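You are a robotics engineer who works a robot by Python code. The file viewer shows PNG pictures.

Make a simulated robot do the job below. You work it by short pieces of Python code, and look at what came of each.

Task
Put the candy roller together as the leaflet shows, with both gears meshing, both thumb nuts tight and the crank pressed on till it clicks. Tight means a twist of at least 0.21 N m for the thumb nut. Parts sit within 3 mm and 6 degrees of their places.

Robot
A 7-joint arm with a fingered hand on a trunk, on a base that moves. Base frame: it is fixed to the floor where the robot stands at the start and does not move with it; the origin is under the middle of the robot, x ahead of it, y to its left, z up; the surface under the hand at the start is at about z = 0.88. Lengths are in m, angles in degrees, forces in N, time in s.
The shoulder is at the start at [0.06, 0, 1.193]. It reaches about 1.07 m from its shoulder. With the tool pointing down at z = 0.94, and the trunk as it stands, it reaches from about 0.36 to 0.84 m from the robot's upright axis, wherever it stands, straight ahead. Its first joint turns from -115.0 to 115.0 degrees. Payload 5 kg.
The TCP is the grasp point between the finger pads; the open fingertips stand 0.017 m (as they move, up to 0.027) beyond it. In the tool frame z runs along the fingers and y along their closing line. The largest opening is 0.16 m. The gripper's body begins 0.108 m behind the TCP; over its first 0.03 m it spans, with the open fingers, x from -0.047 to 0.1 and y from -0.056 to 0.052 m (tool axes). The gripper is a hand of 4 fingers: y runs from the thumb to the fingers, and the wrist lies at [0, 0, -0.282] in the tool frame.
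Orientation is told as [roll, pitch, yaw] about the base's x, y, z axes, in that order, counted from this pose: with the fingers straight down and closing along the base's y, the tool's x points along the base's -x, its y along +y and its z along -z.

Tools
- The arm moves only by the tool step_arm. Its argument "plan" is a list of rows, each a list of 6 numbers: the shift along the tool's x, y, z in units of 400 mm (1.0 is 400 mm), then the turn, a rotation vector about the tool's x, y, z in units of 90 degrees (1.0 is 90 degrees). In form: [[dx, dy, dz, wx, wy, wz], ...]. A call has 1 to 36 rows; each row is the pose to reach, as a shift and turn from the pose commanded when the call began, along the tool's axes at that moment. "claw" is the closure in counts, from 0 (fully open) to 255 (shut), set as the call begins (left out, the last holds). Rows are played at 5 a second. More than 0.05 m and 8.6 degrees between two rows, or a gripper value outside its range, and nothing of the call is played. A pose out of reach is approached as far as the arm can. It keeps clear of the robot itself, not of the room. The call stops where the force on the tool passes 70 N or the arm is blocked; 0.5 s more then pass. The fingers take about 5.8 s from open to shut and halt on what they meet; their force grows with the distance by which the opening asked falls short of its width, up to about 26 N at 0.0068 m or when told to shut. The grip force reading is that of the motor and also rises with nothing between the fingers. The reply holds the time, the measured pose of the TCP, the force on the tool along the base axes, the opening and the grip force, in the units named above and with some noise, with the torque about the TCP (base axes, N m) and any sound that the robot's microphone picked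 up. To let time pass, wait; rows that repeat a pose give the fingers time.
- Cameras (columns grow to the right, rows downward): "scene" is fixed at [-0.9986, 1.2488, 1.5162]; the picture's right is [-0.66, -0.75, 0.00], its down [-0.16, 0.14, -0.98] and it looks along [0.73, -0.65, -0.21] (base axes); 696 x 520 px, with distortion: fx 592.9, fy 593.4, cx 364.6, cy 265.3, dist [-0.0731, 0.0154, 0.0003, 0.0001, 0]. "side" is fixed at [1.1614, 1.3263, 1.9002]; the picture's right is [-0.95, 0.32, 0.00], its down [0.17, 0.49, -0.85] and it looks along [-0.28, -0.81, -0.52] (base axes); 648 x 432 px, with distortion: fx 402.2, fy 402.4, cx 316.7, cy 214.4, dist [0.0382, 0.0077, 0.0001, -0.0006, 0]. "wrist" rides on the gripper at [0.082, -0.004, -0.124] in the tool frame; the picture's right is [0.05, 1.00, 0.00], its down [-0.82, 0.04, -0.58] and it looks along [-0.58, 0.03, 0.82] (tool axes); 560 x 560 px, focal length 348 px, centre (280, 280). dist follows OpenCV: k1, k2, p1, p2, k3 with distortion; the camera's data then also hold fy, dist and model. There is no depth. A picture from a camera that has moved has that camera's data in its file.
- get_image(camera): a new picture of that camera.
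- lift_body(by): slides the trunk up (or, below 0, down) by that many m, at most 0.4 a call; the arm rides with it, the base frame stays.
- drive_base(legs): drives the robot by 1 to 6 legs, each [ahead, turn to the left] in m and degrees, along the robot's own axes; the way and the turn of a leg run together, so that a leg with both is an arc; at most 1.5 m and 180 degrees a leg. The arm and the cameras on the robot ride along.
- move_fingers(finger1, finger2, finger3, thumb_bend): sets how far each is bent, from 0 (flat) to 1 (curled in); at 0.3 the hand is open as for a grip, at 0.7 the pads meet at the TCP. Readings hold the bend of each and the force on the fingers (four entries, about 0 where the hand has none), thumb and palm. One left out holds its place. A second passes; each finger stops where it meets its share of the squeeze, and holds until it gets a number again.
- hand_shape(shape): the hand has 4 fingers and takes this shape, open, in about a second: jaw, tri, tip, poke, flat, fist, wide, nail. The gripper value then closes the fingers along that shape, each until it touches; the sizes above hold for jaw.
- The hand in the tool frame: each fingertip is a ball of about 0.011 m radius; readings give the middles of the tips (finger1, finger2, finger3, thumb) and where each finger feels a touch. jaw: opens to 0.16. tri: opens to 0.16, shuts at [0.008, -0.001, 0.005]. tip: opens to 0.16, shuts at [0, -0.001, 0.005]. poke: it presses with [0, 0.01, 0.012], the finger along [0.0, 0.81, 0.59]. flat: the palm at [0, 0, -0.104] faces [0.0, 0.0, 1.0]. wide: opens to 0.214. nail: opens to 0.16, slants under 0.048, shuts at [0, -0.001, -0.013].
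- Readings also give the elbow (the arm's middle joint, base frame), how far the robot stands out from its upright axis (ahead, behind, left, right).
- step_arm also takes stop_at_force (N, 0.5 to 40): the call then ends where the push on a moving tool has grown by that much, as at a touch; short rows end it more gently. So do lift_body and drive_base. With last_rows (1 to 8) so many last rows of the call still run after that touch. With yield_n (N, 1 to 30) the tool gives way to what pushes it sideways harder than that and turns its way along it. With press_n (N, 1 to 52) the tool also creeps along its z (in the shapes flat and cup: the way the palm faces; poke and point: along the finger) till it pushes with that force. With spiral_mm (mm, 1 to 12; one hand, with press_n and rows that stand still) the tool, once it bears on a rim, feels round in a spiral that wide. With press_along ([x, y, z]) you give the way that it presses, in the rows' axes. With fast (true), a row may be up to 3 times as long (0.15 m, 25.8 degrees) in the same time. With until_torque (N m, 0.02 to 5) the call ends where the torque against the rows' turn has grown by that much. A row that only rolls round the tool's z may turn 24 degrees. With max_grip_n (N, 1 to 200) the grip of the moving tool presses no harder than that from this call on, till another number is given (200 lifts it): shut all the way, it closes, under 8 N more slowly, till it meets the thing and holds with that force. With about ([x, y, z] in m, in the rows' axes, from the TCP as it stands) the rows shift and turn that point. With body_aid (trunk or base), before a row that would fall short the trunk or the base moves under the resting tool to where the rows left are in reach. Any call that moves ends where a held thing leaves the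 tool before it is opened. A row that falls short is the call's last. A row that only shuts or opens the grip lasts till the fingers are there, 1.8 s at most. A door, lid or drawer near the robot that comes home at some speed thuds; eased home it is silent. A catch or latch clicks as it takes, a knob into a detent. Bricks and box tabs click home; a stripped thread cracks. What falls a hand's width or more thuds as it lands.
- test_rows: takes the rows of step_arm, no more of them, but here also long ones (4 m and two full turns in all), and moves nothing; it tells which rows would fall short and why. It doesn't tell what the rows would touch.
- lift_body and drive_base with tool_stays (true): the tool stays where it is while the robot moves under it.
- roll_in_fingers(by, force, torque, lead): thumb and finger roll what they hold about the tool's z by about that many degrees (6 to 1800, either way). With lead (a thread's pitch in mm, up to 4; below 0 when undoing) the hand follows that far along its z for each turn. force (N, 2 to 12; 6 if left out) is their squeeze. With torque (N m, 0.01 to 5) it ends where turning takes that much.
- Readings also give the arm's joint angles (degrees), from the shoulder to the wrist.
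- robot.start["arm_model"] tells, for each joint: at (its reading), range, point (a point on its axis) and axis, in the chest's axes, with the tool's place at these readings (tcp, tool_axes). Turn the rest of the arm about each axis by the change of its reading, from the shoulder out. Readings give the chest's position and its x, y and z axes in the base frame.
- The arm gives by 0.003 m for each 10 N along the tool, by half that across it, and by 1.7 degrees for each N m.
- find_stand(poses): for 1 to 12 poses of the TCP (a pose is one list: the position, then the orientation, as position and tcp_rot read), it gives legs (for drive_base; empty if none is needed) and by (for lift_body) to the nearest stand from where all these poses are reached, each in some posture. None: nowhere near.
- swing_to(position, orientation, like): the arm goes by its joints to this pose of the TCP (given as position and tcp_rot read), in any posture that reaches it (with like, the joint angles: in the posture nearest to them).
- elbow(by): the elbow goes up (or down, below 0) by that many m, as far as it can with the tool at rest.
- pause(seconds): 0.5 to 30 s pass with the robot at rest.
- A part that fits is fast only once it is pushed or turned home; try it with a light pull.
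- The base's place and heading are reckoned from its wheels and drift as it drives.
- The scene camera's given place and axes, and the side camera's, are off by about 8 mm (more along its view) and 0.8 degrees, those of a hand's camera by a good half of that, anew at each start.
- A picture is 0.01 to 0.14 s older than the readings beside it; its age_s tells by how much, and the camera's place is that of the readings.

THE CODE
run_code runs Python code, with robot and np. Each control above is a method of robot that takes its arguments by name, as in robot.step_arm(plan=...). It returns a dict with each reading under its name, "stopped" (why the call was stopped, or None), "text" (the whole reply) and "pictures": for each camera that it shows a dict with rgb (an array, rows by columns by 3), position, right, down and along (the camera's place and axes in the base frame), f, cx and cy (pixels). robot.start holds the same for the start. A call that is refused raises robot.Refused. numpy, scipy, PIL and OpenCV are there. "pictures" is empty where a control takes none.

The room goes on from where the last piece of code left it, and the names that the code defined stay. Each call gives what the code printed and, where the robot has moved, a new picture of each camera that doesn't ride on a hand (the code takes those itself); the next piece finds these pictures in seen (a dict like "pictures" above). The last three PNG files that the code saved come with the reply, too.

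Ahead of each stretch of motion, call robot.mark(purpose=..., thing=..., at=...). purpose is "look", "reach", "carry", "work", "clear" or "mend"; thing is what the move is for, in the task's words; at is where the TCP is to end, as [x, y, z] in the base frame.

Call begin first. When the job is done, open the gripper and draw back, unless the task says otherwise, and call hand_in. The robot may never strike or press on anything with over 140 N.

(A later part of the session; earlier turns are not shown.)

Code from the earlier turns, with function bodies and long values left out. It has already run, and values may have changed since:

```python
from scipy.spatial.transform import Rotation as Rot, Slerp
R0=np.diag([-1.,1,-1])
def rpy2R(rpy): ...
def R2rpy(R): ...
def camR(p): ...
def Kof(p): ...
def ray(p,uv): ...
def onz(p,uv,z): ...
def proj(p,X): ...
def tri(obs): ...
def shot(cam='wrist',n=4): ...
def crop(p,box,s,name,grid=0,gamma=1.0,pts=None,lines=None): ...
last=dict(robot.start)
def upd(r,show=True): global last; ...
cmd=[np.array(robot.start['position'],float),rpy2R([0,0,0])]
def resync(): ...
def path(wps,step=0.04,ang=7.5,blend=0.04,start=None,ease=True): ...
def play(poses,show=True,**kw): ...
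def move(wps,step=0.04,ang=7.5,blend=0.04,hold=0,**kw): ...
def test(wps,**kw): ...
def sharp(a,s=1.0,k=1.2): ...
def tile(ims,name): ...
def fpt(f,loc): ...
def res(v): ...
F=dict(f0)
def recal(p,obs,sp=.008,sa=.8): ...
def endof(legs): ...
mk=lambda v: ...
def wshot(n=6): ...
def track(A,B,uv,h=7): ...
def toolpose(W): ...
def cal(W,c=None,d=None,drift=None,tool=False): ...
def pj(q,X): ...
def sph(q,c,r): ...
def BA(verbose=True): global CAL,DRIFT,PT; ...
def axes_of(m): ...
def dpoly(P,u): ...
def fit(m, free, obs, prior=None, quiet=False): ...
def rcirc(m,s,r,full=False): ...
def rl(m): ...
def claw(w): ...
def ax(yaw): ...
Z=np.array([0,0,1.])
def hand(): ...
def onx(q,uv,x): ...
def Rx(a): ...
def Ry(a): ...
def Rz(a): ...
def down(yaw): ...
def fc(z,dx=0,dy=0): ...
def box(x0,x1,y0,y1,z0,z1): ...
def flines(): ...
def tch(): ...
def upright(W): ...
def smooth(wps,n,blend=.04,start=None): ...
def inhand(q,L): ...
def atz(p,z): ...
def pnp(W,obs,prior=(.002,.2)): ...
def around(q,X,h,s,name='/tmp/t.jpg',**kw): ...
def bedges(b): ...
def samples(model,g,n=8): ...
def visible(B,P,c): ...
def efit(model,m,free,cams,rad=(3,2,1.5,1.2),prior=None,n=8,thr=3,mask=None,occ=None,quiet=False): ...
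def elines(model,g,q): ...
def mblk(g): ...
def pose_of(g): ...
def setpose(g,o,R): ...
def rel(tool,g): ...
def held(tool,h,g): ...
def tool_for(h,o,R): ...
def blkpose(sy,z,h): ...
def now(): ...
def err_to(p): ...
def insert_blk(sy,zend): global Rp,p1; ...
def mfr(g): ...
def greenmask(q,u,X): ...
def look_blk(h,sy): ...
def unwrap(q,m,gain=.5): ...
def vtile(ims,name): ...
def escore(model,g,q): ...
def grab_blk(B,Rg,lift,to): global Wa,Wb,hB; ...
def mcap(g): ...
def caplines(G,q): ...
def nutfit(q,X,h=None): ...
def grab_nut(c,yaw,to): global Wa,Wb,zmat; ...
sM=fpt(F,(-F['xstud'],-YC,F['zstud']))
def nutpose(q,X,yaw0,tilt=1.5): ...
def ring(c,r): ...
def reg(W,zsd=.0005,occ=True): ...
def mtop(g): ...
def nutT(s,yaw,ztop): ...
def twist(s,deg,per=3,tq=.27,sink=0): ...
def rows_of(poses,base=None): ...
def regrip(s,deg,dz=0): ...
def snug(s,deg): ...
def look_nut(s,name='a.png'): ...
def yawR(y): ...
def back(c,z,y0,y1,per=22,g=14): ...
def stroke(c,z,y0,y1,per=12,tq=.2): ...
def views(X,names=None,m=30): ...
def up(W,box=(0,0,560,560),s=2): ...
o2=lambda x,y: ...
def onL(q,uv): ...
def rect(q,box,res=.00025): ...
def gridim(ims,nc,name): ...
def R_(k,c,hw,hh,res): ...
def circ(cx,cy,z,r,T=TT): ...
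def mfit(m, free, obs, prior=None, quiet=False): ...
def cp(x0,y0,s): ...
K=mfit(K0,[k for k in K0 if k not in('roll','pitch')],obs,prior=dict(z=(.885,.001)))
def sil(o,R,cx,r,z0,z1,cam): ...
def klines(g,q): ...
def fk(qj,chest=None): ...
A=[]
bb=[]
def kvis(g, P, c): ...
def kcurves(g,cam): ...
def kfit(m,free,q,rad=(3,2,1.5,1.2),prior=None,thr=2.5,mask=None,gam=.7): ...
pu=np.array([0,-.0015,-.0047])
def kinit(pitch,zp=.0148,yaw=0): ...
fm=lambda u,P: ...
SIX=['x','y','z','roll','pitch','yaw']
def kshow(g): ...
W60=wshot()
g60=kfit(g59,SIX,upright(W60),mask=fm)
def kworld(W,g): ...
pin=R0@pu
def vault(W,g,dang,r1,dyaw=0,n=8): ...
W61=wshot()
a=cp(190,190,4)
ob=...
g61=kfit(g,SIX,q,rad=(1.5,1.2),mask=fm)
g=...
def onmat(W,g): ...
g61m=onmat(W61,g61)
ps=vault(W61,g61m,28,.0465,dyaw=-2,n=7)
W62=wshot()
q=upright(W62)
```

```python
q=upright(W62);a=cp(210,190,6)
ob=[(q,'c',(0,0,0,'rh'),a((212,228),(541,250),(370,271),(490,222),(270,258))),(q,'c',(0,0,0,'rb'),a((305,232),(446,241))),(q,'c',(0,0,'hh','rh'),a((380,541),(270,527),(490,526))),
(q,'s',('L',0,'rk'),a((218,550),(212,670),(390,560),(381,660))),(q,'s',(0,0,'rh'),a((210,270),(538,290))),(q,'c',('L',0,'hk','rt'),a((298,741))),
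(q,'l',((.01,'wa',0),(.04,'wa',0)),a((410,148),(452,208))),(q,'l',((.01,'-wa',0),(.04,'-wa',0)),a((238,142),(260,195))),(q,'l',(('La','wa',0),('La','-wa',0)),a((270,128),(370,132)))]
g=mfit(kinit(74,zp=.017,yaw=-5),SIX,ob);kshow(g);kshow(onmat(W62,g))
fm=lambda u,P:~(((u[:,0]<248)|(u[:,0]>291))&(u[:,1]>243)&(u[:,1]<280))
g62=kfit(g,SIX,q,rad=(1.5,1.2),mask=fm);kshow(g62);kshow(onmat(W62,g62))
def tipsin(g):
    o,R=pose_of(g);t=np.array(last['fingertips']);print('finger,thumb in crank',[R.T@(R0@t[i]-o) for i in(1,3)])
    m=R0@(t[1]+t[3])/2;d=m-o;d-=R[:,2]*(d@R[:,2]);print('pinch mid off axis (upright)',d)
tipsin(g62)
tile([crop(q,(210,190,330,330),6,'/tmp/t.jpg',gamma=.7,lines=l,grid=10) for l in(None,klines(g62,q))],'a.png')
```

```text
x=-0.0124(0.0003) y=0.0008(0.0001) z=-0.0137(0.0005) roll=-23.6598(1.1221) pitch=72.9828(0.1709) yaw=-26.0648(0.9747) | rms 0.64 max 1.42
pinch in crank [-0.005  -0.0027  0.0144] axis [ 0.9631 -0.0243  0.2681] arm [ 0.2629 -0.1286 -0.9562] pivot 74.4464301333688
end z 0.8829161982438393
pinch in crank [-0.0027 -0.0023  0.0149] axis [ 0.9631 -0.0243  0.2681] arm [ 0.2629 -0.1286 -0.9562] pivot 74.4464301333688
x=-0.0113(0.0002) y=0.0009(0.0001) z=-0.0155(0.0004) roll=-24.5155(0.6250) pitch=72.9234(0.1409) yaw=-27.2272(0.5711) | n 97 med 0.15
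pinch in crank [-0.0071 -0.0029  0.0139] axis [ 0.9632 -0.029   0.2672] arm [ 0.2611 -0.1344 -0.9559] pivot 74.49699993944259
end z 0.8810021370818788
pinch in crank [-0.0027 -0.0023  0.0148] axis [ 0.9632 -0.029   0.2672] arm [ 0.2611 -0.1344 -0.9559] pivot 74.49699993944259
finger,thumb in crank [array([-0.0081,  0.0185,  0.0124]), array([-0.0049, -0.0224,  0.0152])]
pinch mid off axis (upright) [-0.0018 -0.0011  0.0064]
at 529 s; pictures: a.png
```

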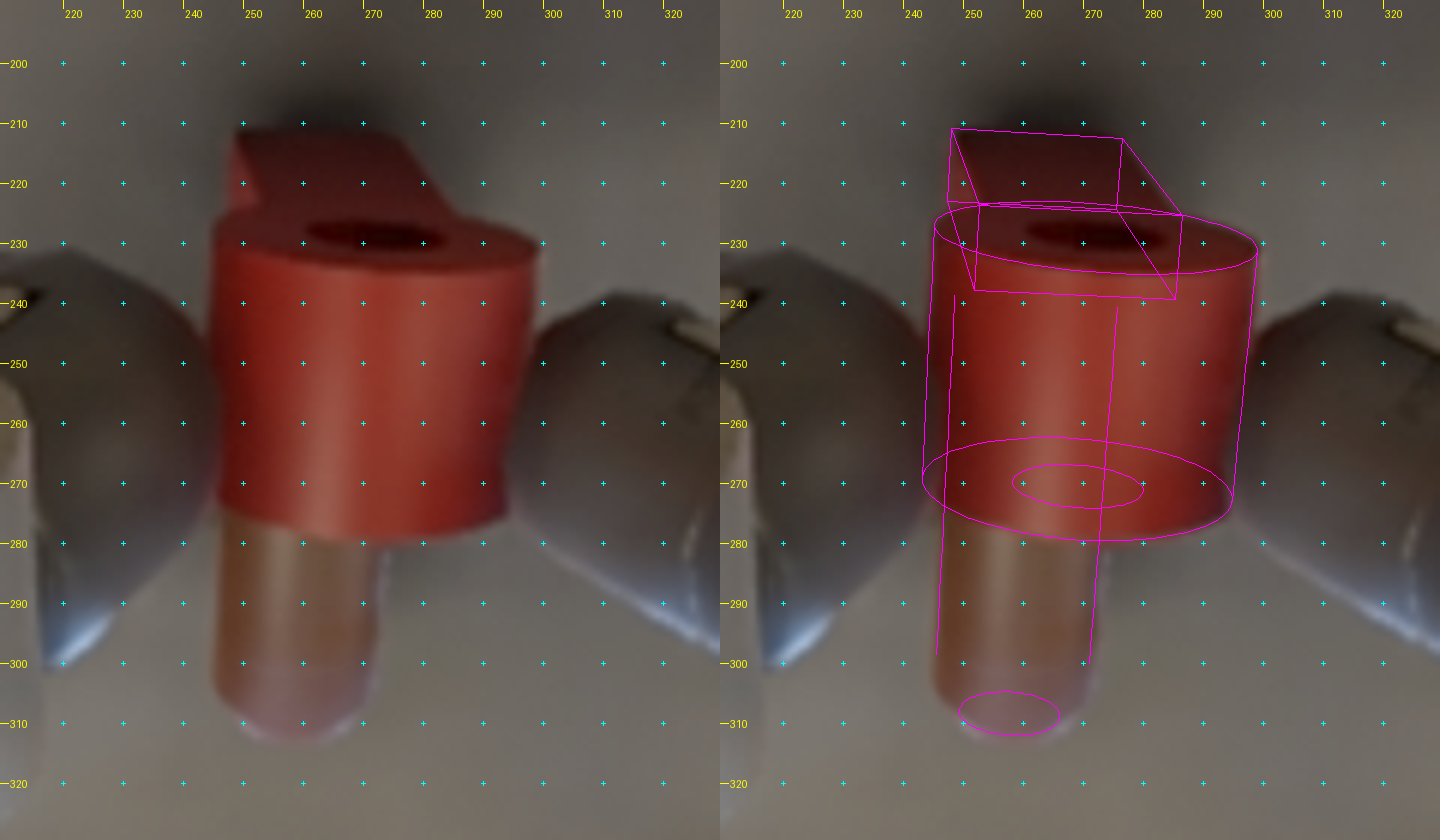

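```python
p0,Rc=cmd[0].copy(),cmd[1].copy()
robot.mark(purpose='carry',thing='crank',at=[float(x) for x in p0-.003*Z])
r=play([(p0-d*Z,Rc) for d in(.0005,.0015,.0025,.003)],claw=255,max_grip_n=2,stop_at_force=8);hand();tch()
W63=wshot();q=upright(W63)
g63=kfit(g62,SIX,q,rad=(4,3,2,1.5,1.2),mask=fm);kshow(g63);kshow(onmat(W63,g63));tipsin(g63)
tile([crop(q,(210,190,330,330),6,'/tmp/t.jpg',gamma=.7,lines=l,grid=10) for l in(None,klines(g63,q))],'a.png')
```

```text
t 530.3 pos [0.8102, 0.4842, 0.9375] rot [2.6, 0.4, -163.3] F [-0.4, 1.0, 4.9] T [0.0, 0.02, -0.03] w 0.0205 gf 2.4 stopped None

w 0.0205 bend [0.11, 0.65, 0.11, 0.64] ff [0.1, 3.7, 0.0, 0.0, 4.2, 0.1] tips [[0.0304, 0.1142, -0.0071], [-0.0003, 0.0202, 0.0061], [-0.0296, 0.1129, -0.0054], [0.0, -0.0228, 0.0042]] q [-33.3, 49.6, -27.7, 82.3, 5.8, 62.9, 67.1]
touch [None, [-0.0006, 0.0122, 0.0072], None, [-0.0003, -0.0115, 0.0046]] meanF None heard None
x=-0.0110(0.0002) y=0.0002(0.0001) z=-0.0133(0.0004) roll=-17.7509(0.7111) pitch=74.6399(0.1613) yaw=-20.6318(0.6554) | n 97 med 0.16
pinch in crank [-0.0054 -0.0017  0.0129] axis [ 0.9669 -0.0383  0.2523] arm [ 0.2479 -0.0933 -0.9643] pivot 75.37696899943622
end z 0.8816311083340559
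pinch in crank [-0.0017 -0.0014  0.0138] axis [ 0.9669 -0.0383  0.2523] arm [ 0.2479 -0.0933 -0.9643] pivot 75.37696899943622
finger,thumb in crank [array([-0.006,  0.02 ,  0.012]), array([-0.0039, -0.023 ,  0.0139])]
pinch mid off axis (upright) [-0.0013 -0.001   0.0049]
at 530 s; pictures: scene, side, a.png
```

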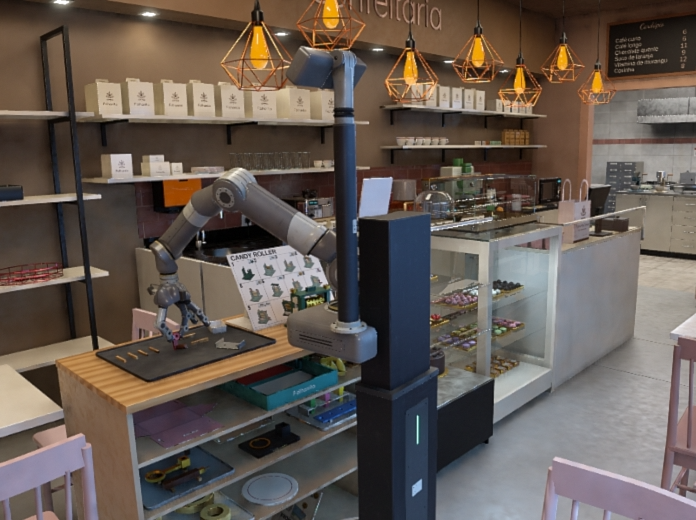

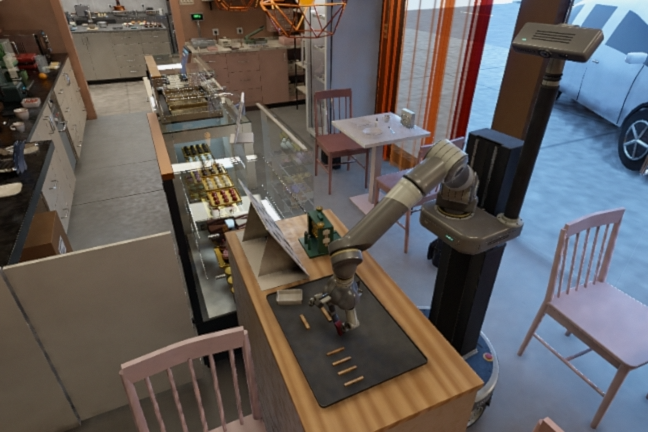

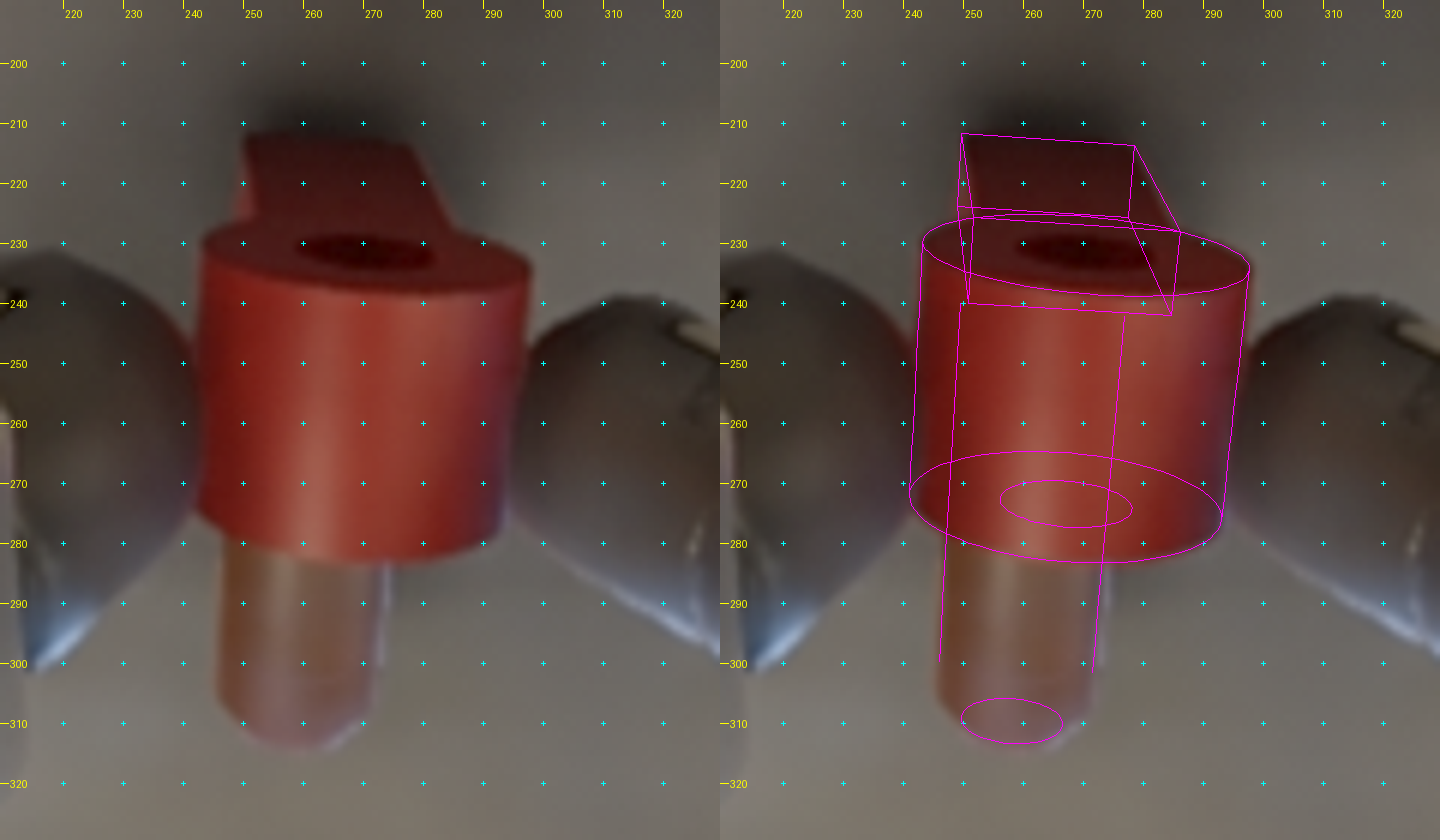

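```python
g63m=onmat(W63,g63)
p0,Rc=cmd[0].copy(),cmd[1].copy()
robot.mark(purpose='carry',thing='crank',at=[.71,-.125,.945])
r=play([(p0+.0008*Z,Rc)]*4+[(p0+d*Z,Rc) for d in(.004,.012,.024,.034,.04)],claw=255,max_grip_n=22);hand();tch()
W64=wshot();q=upright(W64)
g64=kfit(g63,SIX,q,rad=(4,3,2,1.5,1.2),mask=fm);kshow(g64);tipsin(g64)
tile([crop(q,(210,190,330,330),6,'/tmp/t.jpg',gamma=.7,lines=l,grid=10) for l in(None,klines(g64,q))],'a.png')
def debias(g,W,d=.0032):
    o,R=pose_of(g);v=o-upright(W)['position'];return setpose(g,o-d*v/np.linalg.norm(v),R)
def inhand(g): o,R=pose_of(g);return R0@o,R0@R
fx=Rz(F['yaw'])@[1,0,0];fy=np.cross(Z,fx);RK=np.c_[-Z,np.cross(-fy,-Z),-fy];print(np.linalg.det(RK))
hK=inhand(debias(g64,W64))
for yy in(-.11,-.0745):
    p,R=tool_for(hK,fpt(F,(0,yy,.9355)),RK);print(p,R2rpy(R),'wrist',p-.282*R[:,2])
p,R=tool_for(hK,fpt(F,(0,-.11,.9355)),RK)
test([([.79,.44,1.06],None),([.71,.2,1.12],rpy2R([0,0,-120])),(atz(p,1.12),R),(p,R)])
```

```text
end z 0.8816311083340559
t 532.5 pos [0.8099, 0.4837, 0.9739] rot [2.4, 0.3, -163.2] F [-0.6, 0.4, -0.9] T [-0.02, -0.01, 0.02] w 0.0188 gf 21.7 stopped None
w 0.0188 bend [0.27, 0.66, 0.26, 0.65] ff [0.0, 18.9, 0.0, 0.1, 20.1, 0.0] tips [[0.0299, 0.0949, 0.0039], [0.0, 0.0193, 0.0067], [-0.0299, 0.095, 0.0042], [0.0, -0.0212, 0.003]] q [-33.8, 46.6, -28.7, 81.9, 3.2, 67.1, 66.3]
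touch [None, [0.0002, 0.0113, 0.0083], None, [0.0004, -0.0109, 0.004]] meanF None heard None
x=-0.0111(0.0002) y=0.0009(0.0001) z=-0.0133(0.0004) roll=-34.8800(0.5718) pitch=73.3308(0.1103) yaw=-37.3536(0.5179) | n 97 med 0.19
pinch in crank [-0.0053 -0.0031  0.0128] axis [ 0.9717 -0.0222  0.2353] arm [ 0.228 -0.174 -0.958] pivot 76.38643235704342
finger,thumb in crank [array([-0.007 ,  0.0177,  0.0119]), array([-0.0035, -0.0228,  0.0137])]
pinch mid off axis (upright) [-0.0013 -0.0016  0.0054]
1.0
[ 0.7085 -0.1225  0.9425] [ 10.2968  13.1802 -84.4876] wrist [ 0.6644 -0.1903  1.2126]
[ 0.7074 -0.087   0.9425] [ 10.2968  13.1802 -84.4876] wrist [ 0.6633 -0.1549  1.2126]
every row is in reach
fingertips at the last pose, as now bent (base frame): [[0.8, -0.088, 0.957], [0.729, -0.12, 0.936], [0.806, -0.146, 0.944], [0.689, -0.123, 0.932]]
at 533 s; pictures: scene, side, a.png
```

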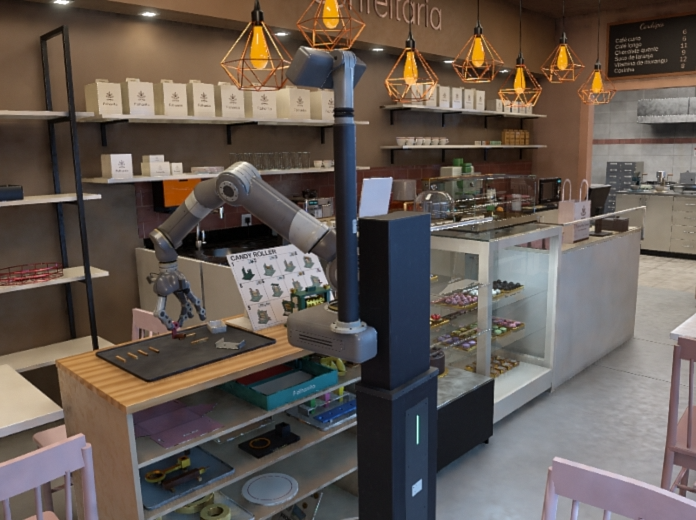

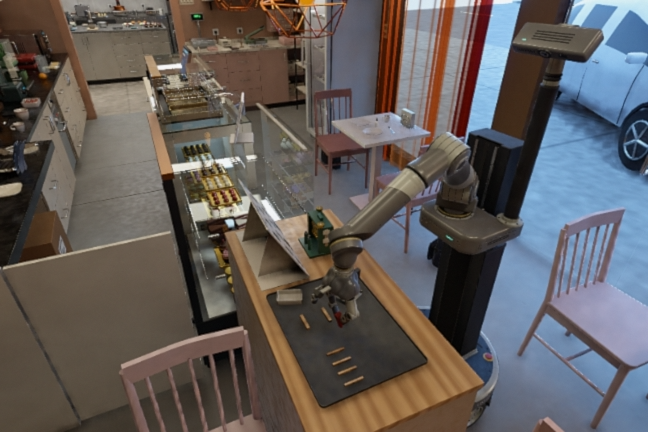

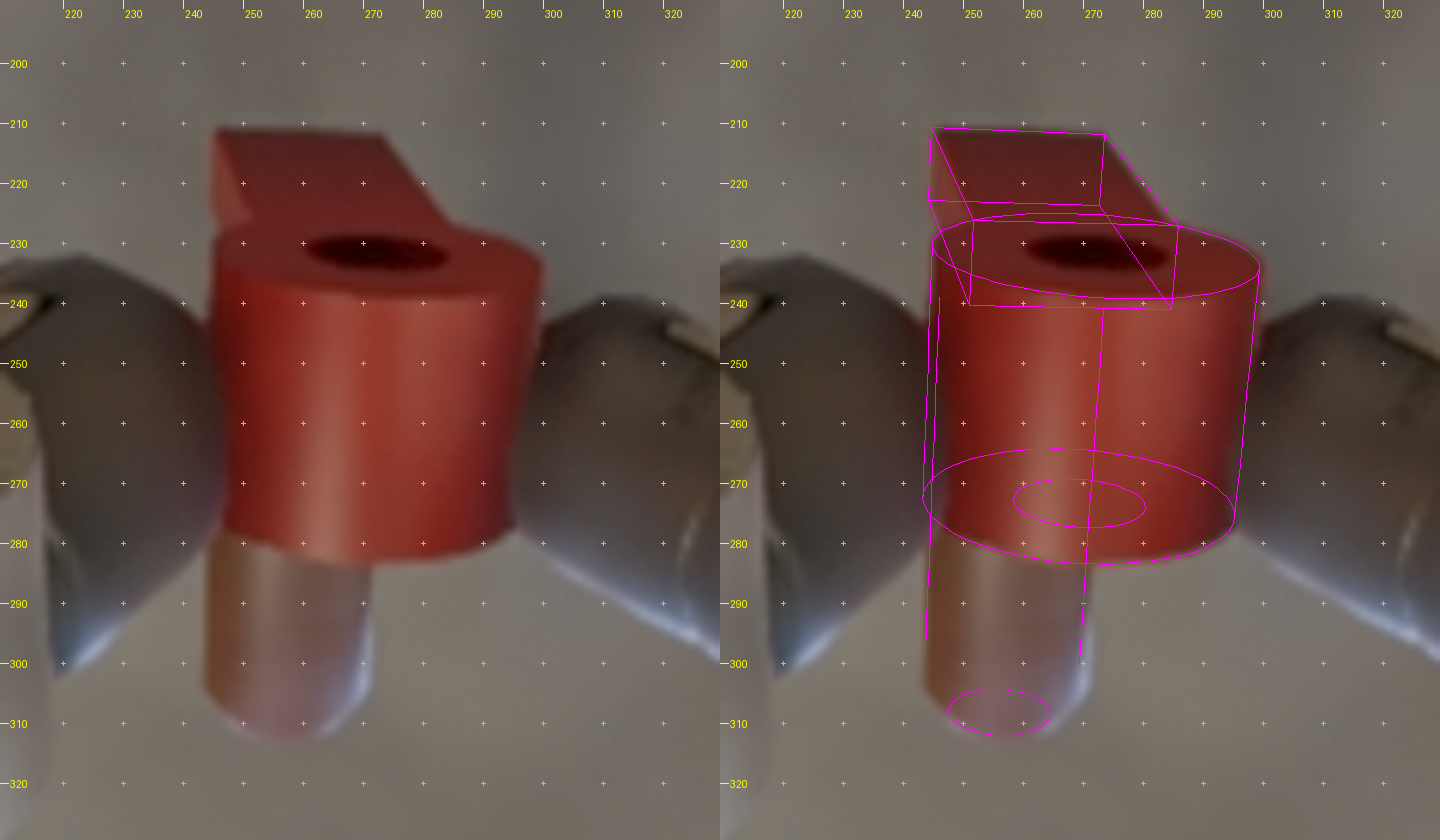

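```python
pK,RKt=tool_for(hK,fpt(F,(0,-.11,.9355)),RK)
robot.mark(purpose='carry',thing='crank',at=[float(x) for x in pK])
q=cal(W64);cmd[0],cmd[1]=(cmd[0]+q['tool'][0])/2,q['tool'][1].copy()
r=play(smooth([([.79,.43,1.06],rpy2R([3,1,-156])),([.715,.18,1.125],rpy2R([6,6,-115])),(atz(pK,1.125),RKt),(atz(pK,1.085),RKt)],28,blend=.035));hand()
W65=wshot();q=reg(W65);g65=kfit(g64,SIX,upright(W65),mask=fm);kshow(g65)
crop(q,(0,0,560,560),2,'a.png',gamma=.8,lines=flines()+[np.array([fpt(F,(0,y,.9355)) for y in(-.07,-.09)])]);print(q['tool'][0]-cmd[0])
```

```text
t 538.4 pos [0.7092, -0.1224, 1.083] rot [10.2, 13.4, -84.7] F [1.2, 0.3, -1.0] T [-0.01, -0.01, 0.01] w 0.019 gf 22.1 stopped None
w 0.019 bend [0.27, 0.66, 0.27, 0.65] ff [0.0, 19.2, 0.0, 0.0, 20.5, 0.0] tips [[0.0299, 0.0949, 0.0039], [0.0, 0.0193, 0.0067], [-0.0301, 0.0943, 0.005], [0.0, -0.0212, 0.003]] q [34.2, 33.7, -27.5, 87.0, 8.9, 83.7, -89.6]
reg [-0.      0.0002 -0.0001]
x=-0.0110(0.0002) y=0.0008(0.0001) z=-0.0134(0.0004) roll=-35.0394(0.6283) pitch=72.9033(0.1226) yaw=-36.9913(0.5614) | n 95 med 0.28
pinch in crank [-0.0053 -0.0032  0.0128] axis [ 0.9705 -0.0123  0.2407] arm [ 0.2348 -0.1769 -0.9558] pivot 76.07091316786408
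[ 0.0001 -0.0003 -0.002 ]
at 538 s; pictures: scene, side, a.png
```

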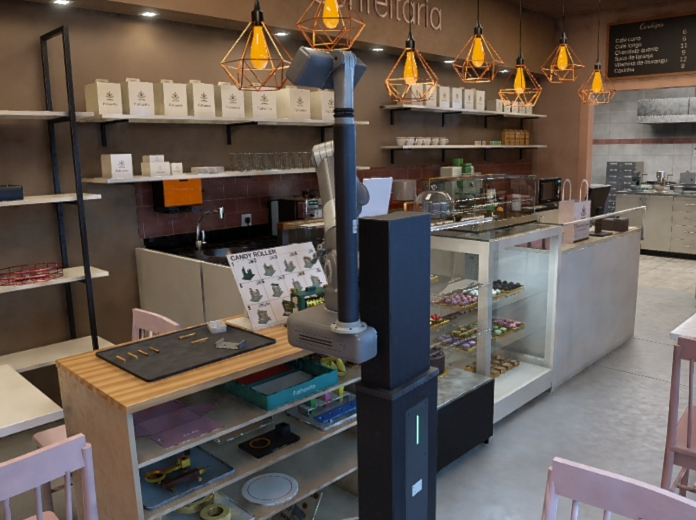

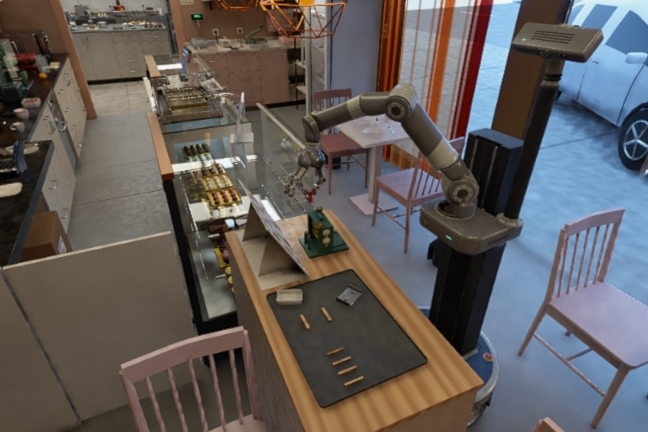

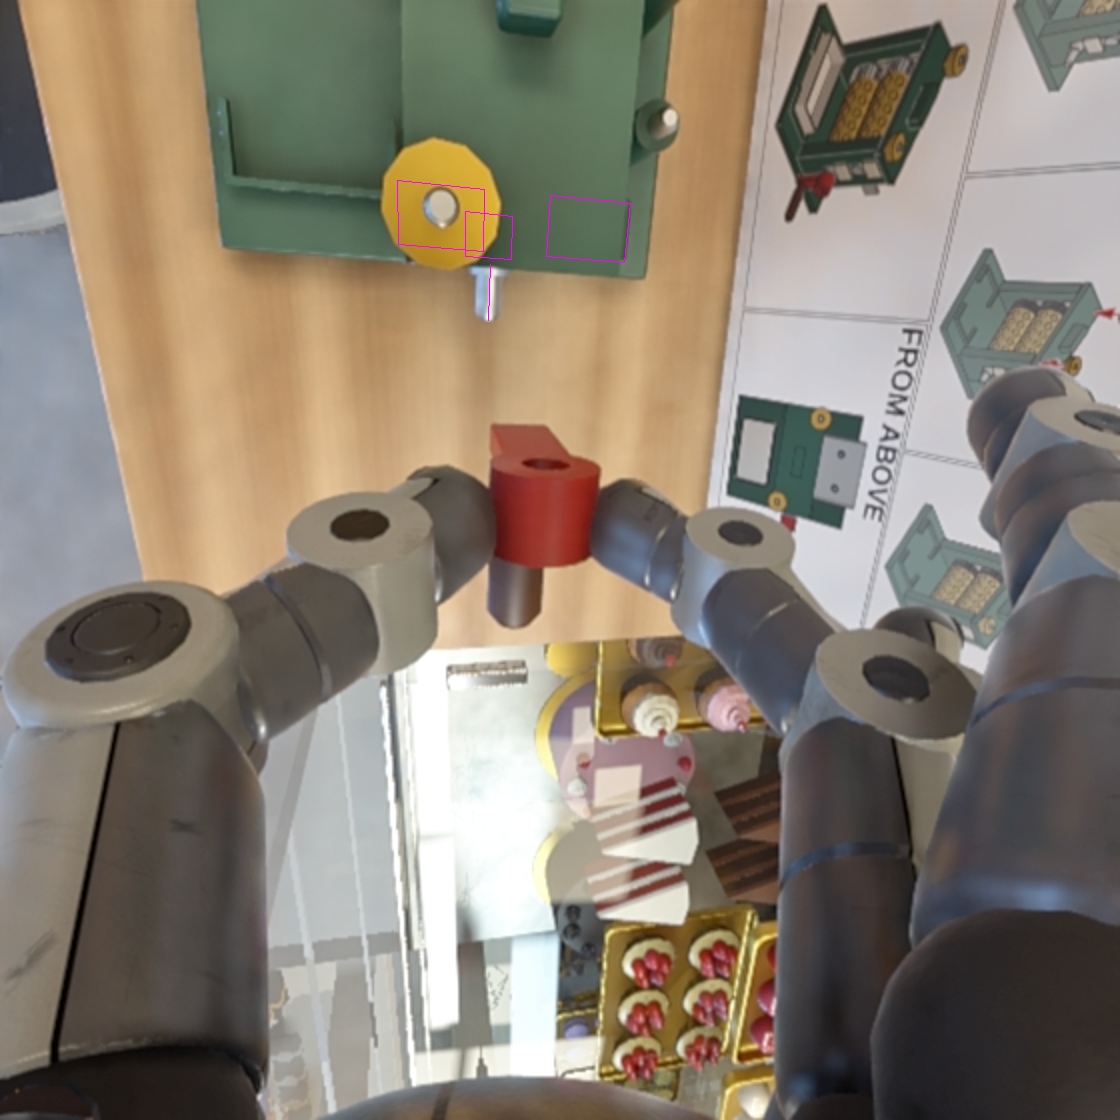

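```python
q=cal(W65)
for u in[(153,362),(135,440)]:
    o,v=ray(q,u);n=np.array([-v[1],v[0]]);n/=np.linalg.norm(n);A.append(n);bb.append(n@o[:2])
gc=np.linalg.lstsq(np.array(A),np.array(bb),rcond=None)[0];print(gc,np.array(A)@gc-bb)
assert gc[1]<-.29
robot.mark(purpose='carry',thing='crank',at=[float(x) for x in pK])
r=play(smooth([(pK+.002*Z,RKt)],12));hand();tch()
W66=wshot();q=cal(W66);g66=kfit(g64,SIX,upright(W66),mask=fm);kshow(g66)
crop(q,(100,0,460,360),3,'a.png',gamma=.8,lines=flines()+[np.array([fpt(F,(0,y,.9355)) for y in(-.07,-.09)])],grid=20);print(q['tool'][0]-cmd[0],R2rpy(q['tool'][1]))
```

```text
[ 0.6289 -0.3109] [-0.0004 -0.0017  0.0027 -0.0051  0.003  -0.0003  0.0018 -0.0016  0.0012  0.0003]
t 541.1 pos [0.708, -0.1232, 0.943] rot [10.2, 13.2, -84.5] F [0.0, 0.2, -0.4] T [0.01, -0.02, 0.0] w 0.0185 gf 21.6 stopped None
w 0.0185 bend [0.27, 0.66, 0.27, 0.65] ff [0.0, 18.9, 0.1, 0.0, 20.5, 0.1] tips [[0.0299, 0.0949, 0.0039], [0.0, 0.0193, 0.0067], [-0.0301, 0.0943, 0.005], [0.0, -0.0212, 0.003]] q [36.1, 44.4, -24.4, 91.6, 21.6, 67.9, -92.8]
touch [None, [0.0001, 0.012, 0.0075], None, [-0.0006, -0.0119, 0.0044]] meanF None heard None
x=-0.0110(0.0002) y=0.0006(0.0001) z=-0.0135(0.0004) roll=-33.3948(0.7974) pitch=73.2204(0.1495) yaw=-35.5915(0.7364) | n 92 med 0.18
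pinch in crank [-0.0055 -0.0028  0.0128] axis [ 0.9704 -0.0176  0.241 ] arm [ 0.2348 -0.168  -0.9574] pivot 76.05064641075398
[-0.0002 -0.0012 -0.0015] [ 10.1991  13.2954 -84.4365]
at 541 s; pictures: scene, side, a.png
```

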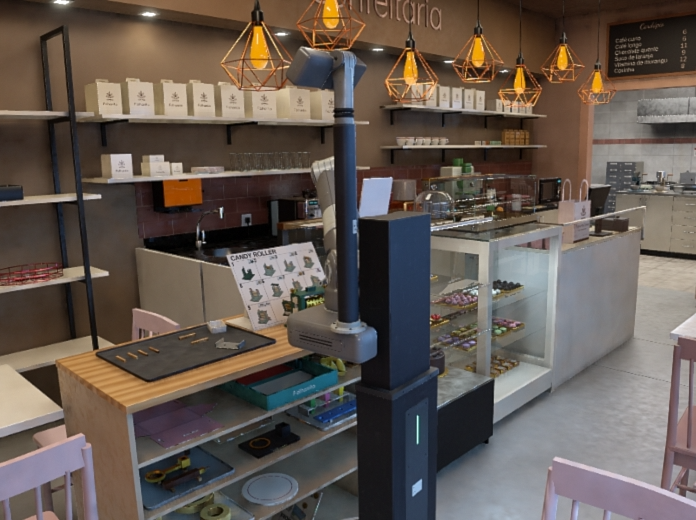

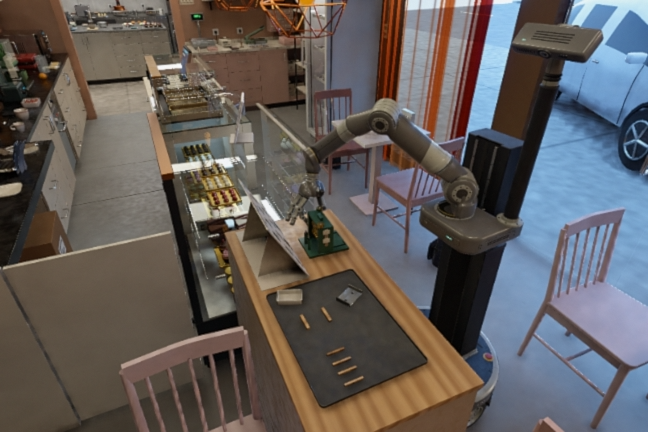

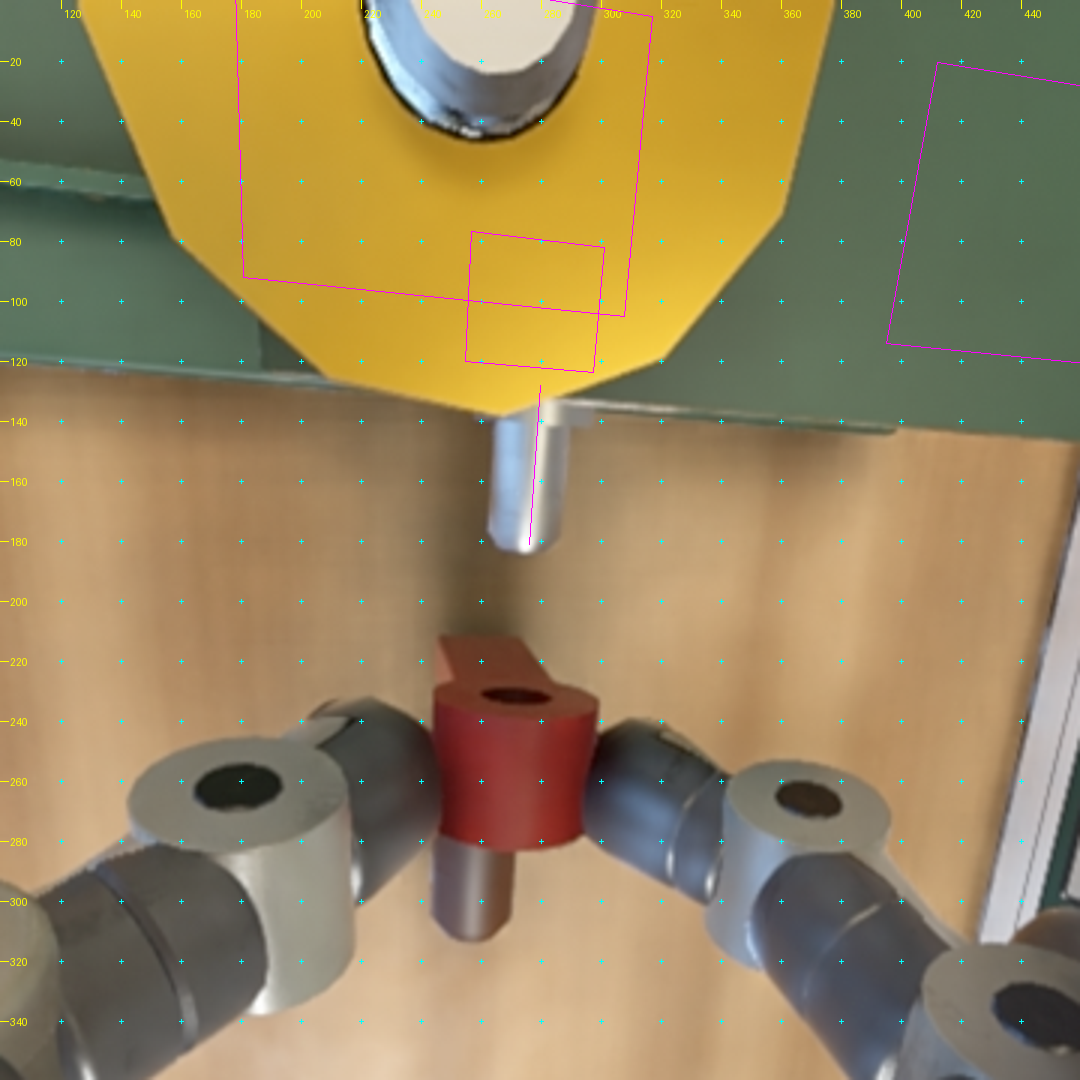

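```python
q=cal(W66);gw=kworld(W66,debias(g66,W66));o,R=pose_of(gw)
def floc(X): return Rz(-F['yaw'])@(np.array(X)-[F['x'],F['y'],0])
print('hub face local',floc(o),'axis',Rz(-F['yaw'])@R[:,2],'arm',Rz(-F['yaw'])@R[:,0])
ext=[np.array([o+R@[0,s*.005,-t] for t in(0,.04)]) for s in(-1,0,1)]
tile([crop(q,(235,120,315,250),8,'/tmp/t.jpg',gamma=.9,lines=l,grid=10) for l in(None,ext)],'a.png')
img=q['rgb'].astype(float);sat=(img[...,0]-img[...,2])/img.sum(2)
for v in(148,155,162,170):
    row=sat[v-1:v+2].mean(0);xs=np.arange(250,300,.05);f=np.interp(xs,np.arange(560),row);
    l=xs[np.argmax(f<(f[:100].mean()+f[(xs>266)&(xs<269)].mean())/2)];rr=xs[::-1][np.argmax(f[::-1]<(f[-100:].mean()+f[(xs>283)&(xs<286)].mean())/2)]
    print(v,l,rr,floc(onz(q,((l+rr)/2,v),.9352)),np.linalg.norm(onz(q,(l,v),.9352)-onz(q,(rr,v),.9352)))
```

```text
hub face local [-0.0005 -0.1112  0.9358] axis [ 0.0048 -1.      0.0047] arm [ 0.0045 -0.0046 -1.    ]
code116:6: RuntimeWarning: invalid value encountered in divide
  img=q['rgb'].astype(float);sat=(img[...,0]-img[...,2])/img.sum(2)
148 263.90000000000316 289.30000000000894 [-0.0007 -0.0774  0.9352] 0.01024373875545295
155 263.80000000000314 288.6500000000088 [-0.0006 -0.08    0.9352] 0.01009218422082278
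162 263.50000000000307 287.95000000000863 [-0.0007 -0.0827  0.9352] 0.009998680866714706
170 263.05000000000297 286.9000000000084 [-0.0007 -0.0858  0.9352] 0.009829659828758367
at 541 s; pictures: a.png
```

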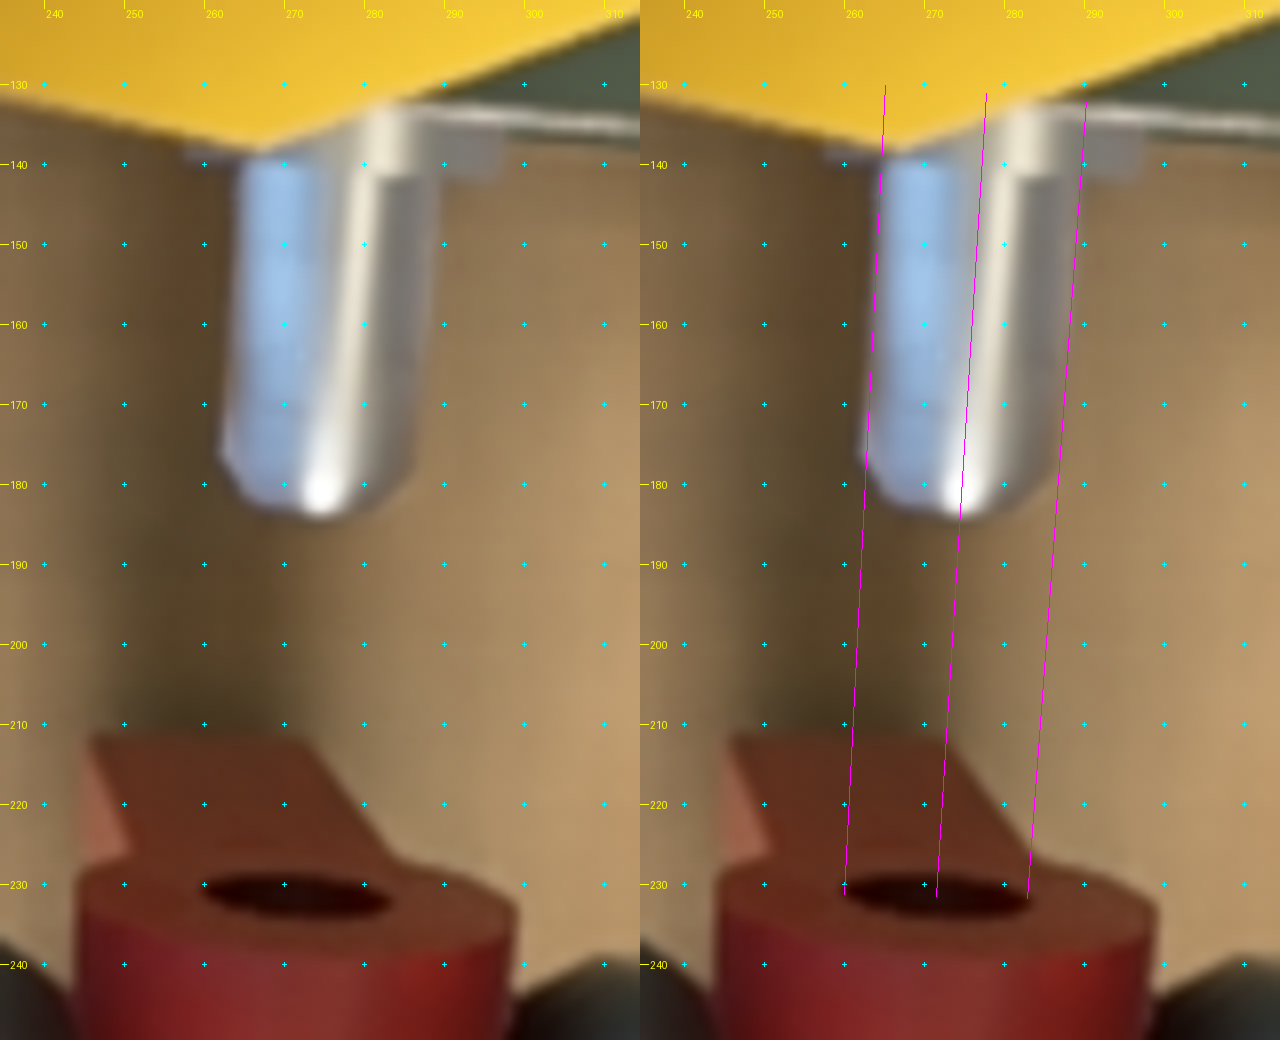

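```python
p0,Rc=cmd[0].copy(),cmd[1].copy();pA=p0-.0005*Z-.0002*fx
robot.mark(purpose='carry',thing='crank',at=[float(x) for x in pA+.03*fy])
r=play([(pA+d*fy,Rc) for d in(.003,.008,.013,.017,.0195,.021,.0225,.024,.0255,.027,.0285,.030)],stop_at_force=5);hand();tch()
def klook(name='a.png'):
    W=wshot();g=kfit(g66,SIX,upright(W),rad=(4,3,2,1.5,1.2),mask=fm);kshow(g);o,R=pose_of(kworld(W,debias(g,W)));print('hub face local',floc(o),'axis',Rz(-F['yaw'])@R[:,2],'arm',Rz(-F['yaw'])@R[:,0]);q=cal(W)
    o2,_=pose_of(kworld(W,debias(g66,W)));print('if unslipped',floc(o2))
    crop(q,(170,140,370,340),5,name,gamma=.8,grid=20);return W
W67=klook()
```

```text
t 543.9 pos [0.7077, -0.0922, 0.9426] rot [10.2, 13.2, -84.5] F [0.7, -0.1, -2.1] T [-0.02, 0.01, -0.05] w 0.0183 gf 22.4 stopped None
w 0.0183 bend [0.27, 0.66, 0.27, 0.65] ff [0.0, 18.6, 0.0, 0.0, 20.0, 0.0] tips [[0.0299, 0.0949, 0.0039], [0.0, 0.0193, 0.0067], [-0.0301, 0.0943, 0.005], [0.0, -0.0212, 0.003]] q [33.6, 41.9, -24.0, 96.4, 23.1, 64.4, -91.1]
touch [None, [-0.0005, 0.0119, 0.0082], None, [-0.0005, -0.0121, 0.005]] meanF None heard None
x=0.0044(0.0020) y=0.0029(0.0029) z=-0.0330(0.0030) roll=7.4979(10.2731) pitch=61.7949(0.5128) yaw=-7.6345(11.0054) | n 29 med 0.10
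pinch in crank [-0.0268 -0.0036  0.0106] axis [ 0.8486 -0.2454  0.4686] arm [ 0.4684 -0.0628 -0.8813] pivot 61.09424224287736
hub face local [ 0.0062 -0.0902  0.9132] axis [-0.2641 -0.9407  0.2127] arm [ 0.1099 -0.2485 -0.9624]
if unslipped [-0.0001 -0.08    0.9351]
at 544 s; pictures: scene, side, a.png
```

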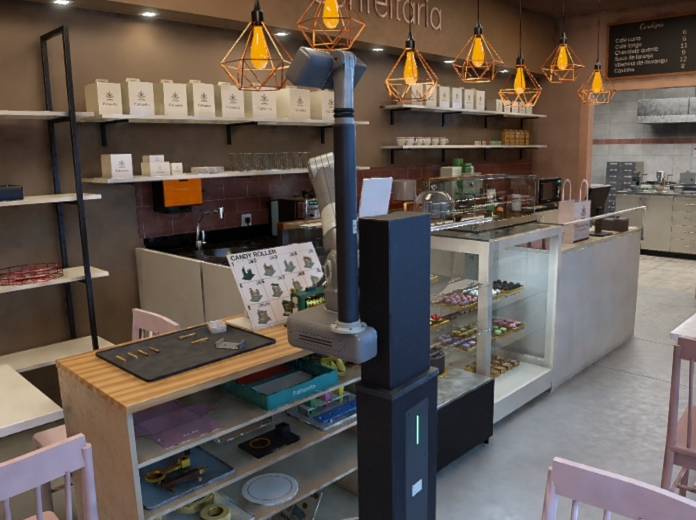

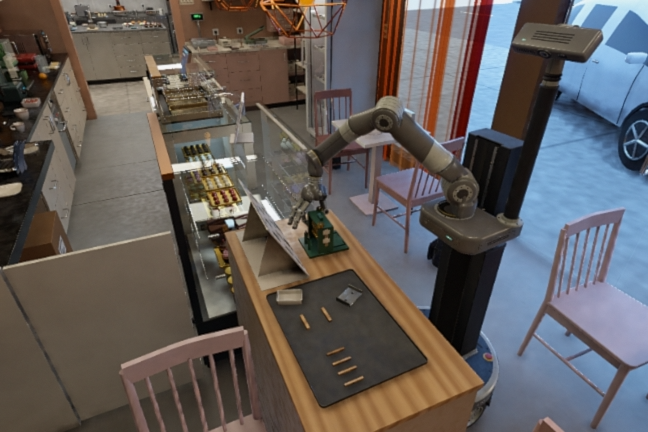

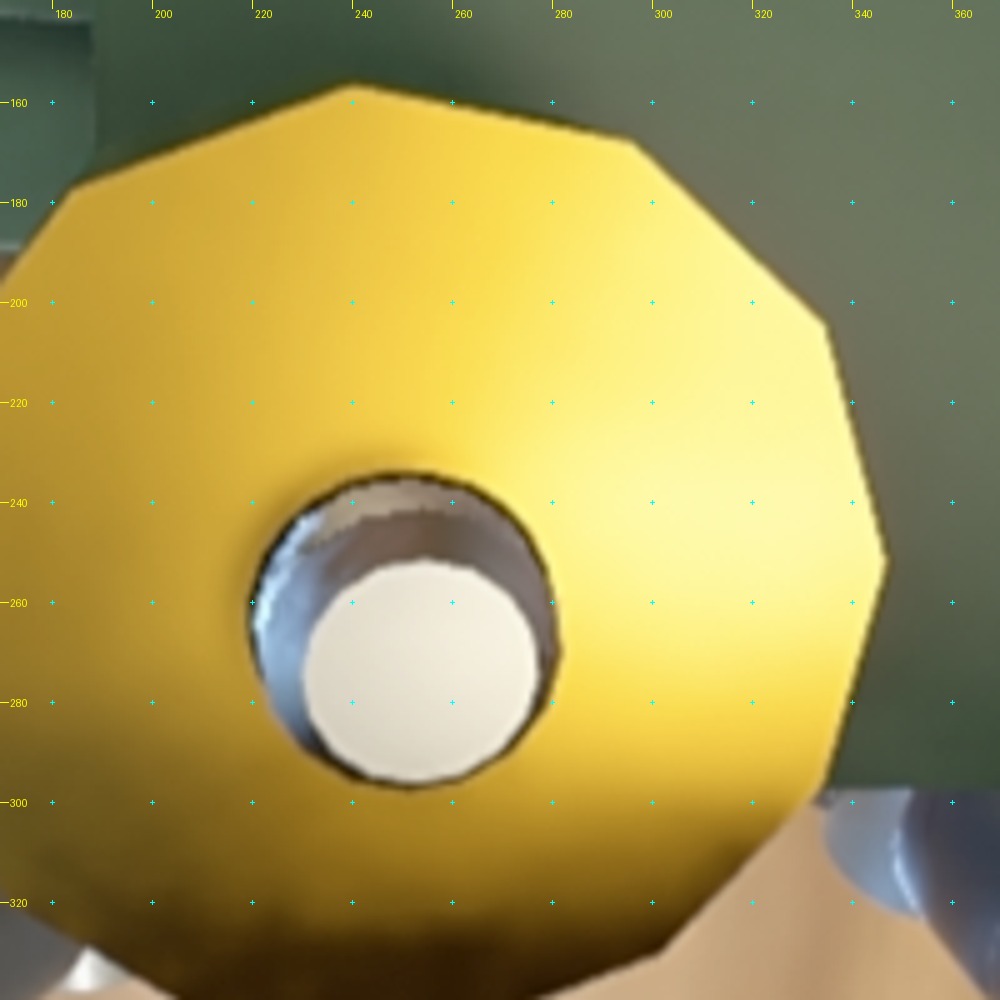

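```python
p1=cmd[0].copy()
robot.mark(purpose='work',thing='crank',at=[float(x) for x in p1+.007*fy])
r=play([(p1+d*fy,Rc) for d in np.arange(1,12)*.001],stop_at_force=20,claw=255,max_grip_n=26);hand();tch();print(r['text'])
W68=wshot();q=cal(W68);o2,_=pose_of(kworld(W68,debias(g66,W68)));print('if unslipped',floc(o2))
crop(q,(0,0,560,560),2,'a.png',gamma=.8,grid=40,lines=[ring(sM,.003)]);print(proj(cal(W67),sM))
```

```text
t 546.5 pos [0.7073, -0.0851, 0.9423] rot [10.4, 12.9, -84.4] F [2.6, -8.7, -3.7] T [-0.05, -0.02, 0.01] w 0.0186 gf 26.2 stopped None
w 0.0186 bend [0.27, 0.66, 0.27, 0.65] ff [0.1, 23.2, 0.0, 0.1, 22.0, 0.0] tips [[0.0299, 0.0949, 0.0039], [-0.0002, 0.0179, 0.0063], [-0.0301, 0.0943, 0.005], [0.0012, -0.0215, 0.0045]] q [32.8, 41.0, -23.9, 97.9, 23.6, 63.1, -90.5]
touch [None, [0.0, 0.0109, 0.0062], None, [-0.0007, -0.0112, 0.0045]] meanF None heard snap
time_s: 546.5
position: [0.7073, -0.0851, 0.9423]
tcp_rot: [10.4, 12.9, -84.4]
ft_force: [2.6, -8.7, -3.7]
ft_torque: [-0.05, -0.02, 0.01]
grip_width: 0.0186
finger_force: 26.2
shape: tip
bend: [0.27, 0.66, 0.27, 0.65]
finger forces: [0.1, 23.2, 0.0, 0.1, 22.0, 0.0]
fingertips: [[0.0299, 0.0949, 0.0039], [-0.0002, 0.0179, 0.0063], [-0.0301, 0.0943, 0.005], [0.0012, -0.0215, 0.0045]]
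touch: [-, [0.0, 0.0109, 0.0062], -, [-0.0007, -0.0112, 0.0045]]
joint angles: [32.8, 41.0, -23.9, 97.9, 23.6, 63.1, -90.5]
elbow: [0.4832, 0.0971, 1.4616]
joints allow a turn about the tool's z of: [330.0, -140.0]
trunk travel left (down, up): [-0.803, 0.187]
robot x, y, heading: [0.1695, 0.2116, 10.0]
stands out: [0.588, 0.302, 0.345, 0.504]
chest position: [0.1705, 0.2095, 1.1924]
chest axes: [[0.9844, 0.1759, -0.0004], [-0.1759, 0.9844, 0.0011], [0.0006, -0.001, 1.0]]
heard: snap
if unslipped [-0.0004 -0.0742  0.9345]
[[252.6087 281.3677]]
at 546 s; pictures: scene, side, a.png
```

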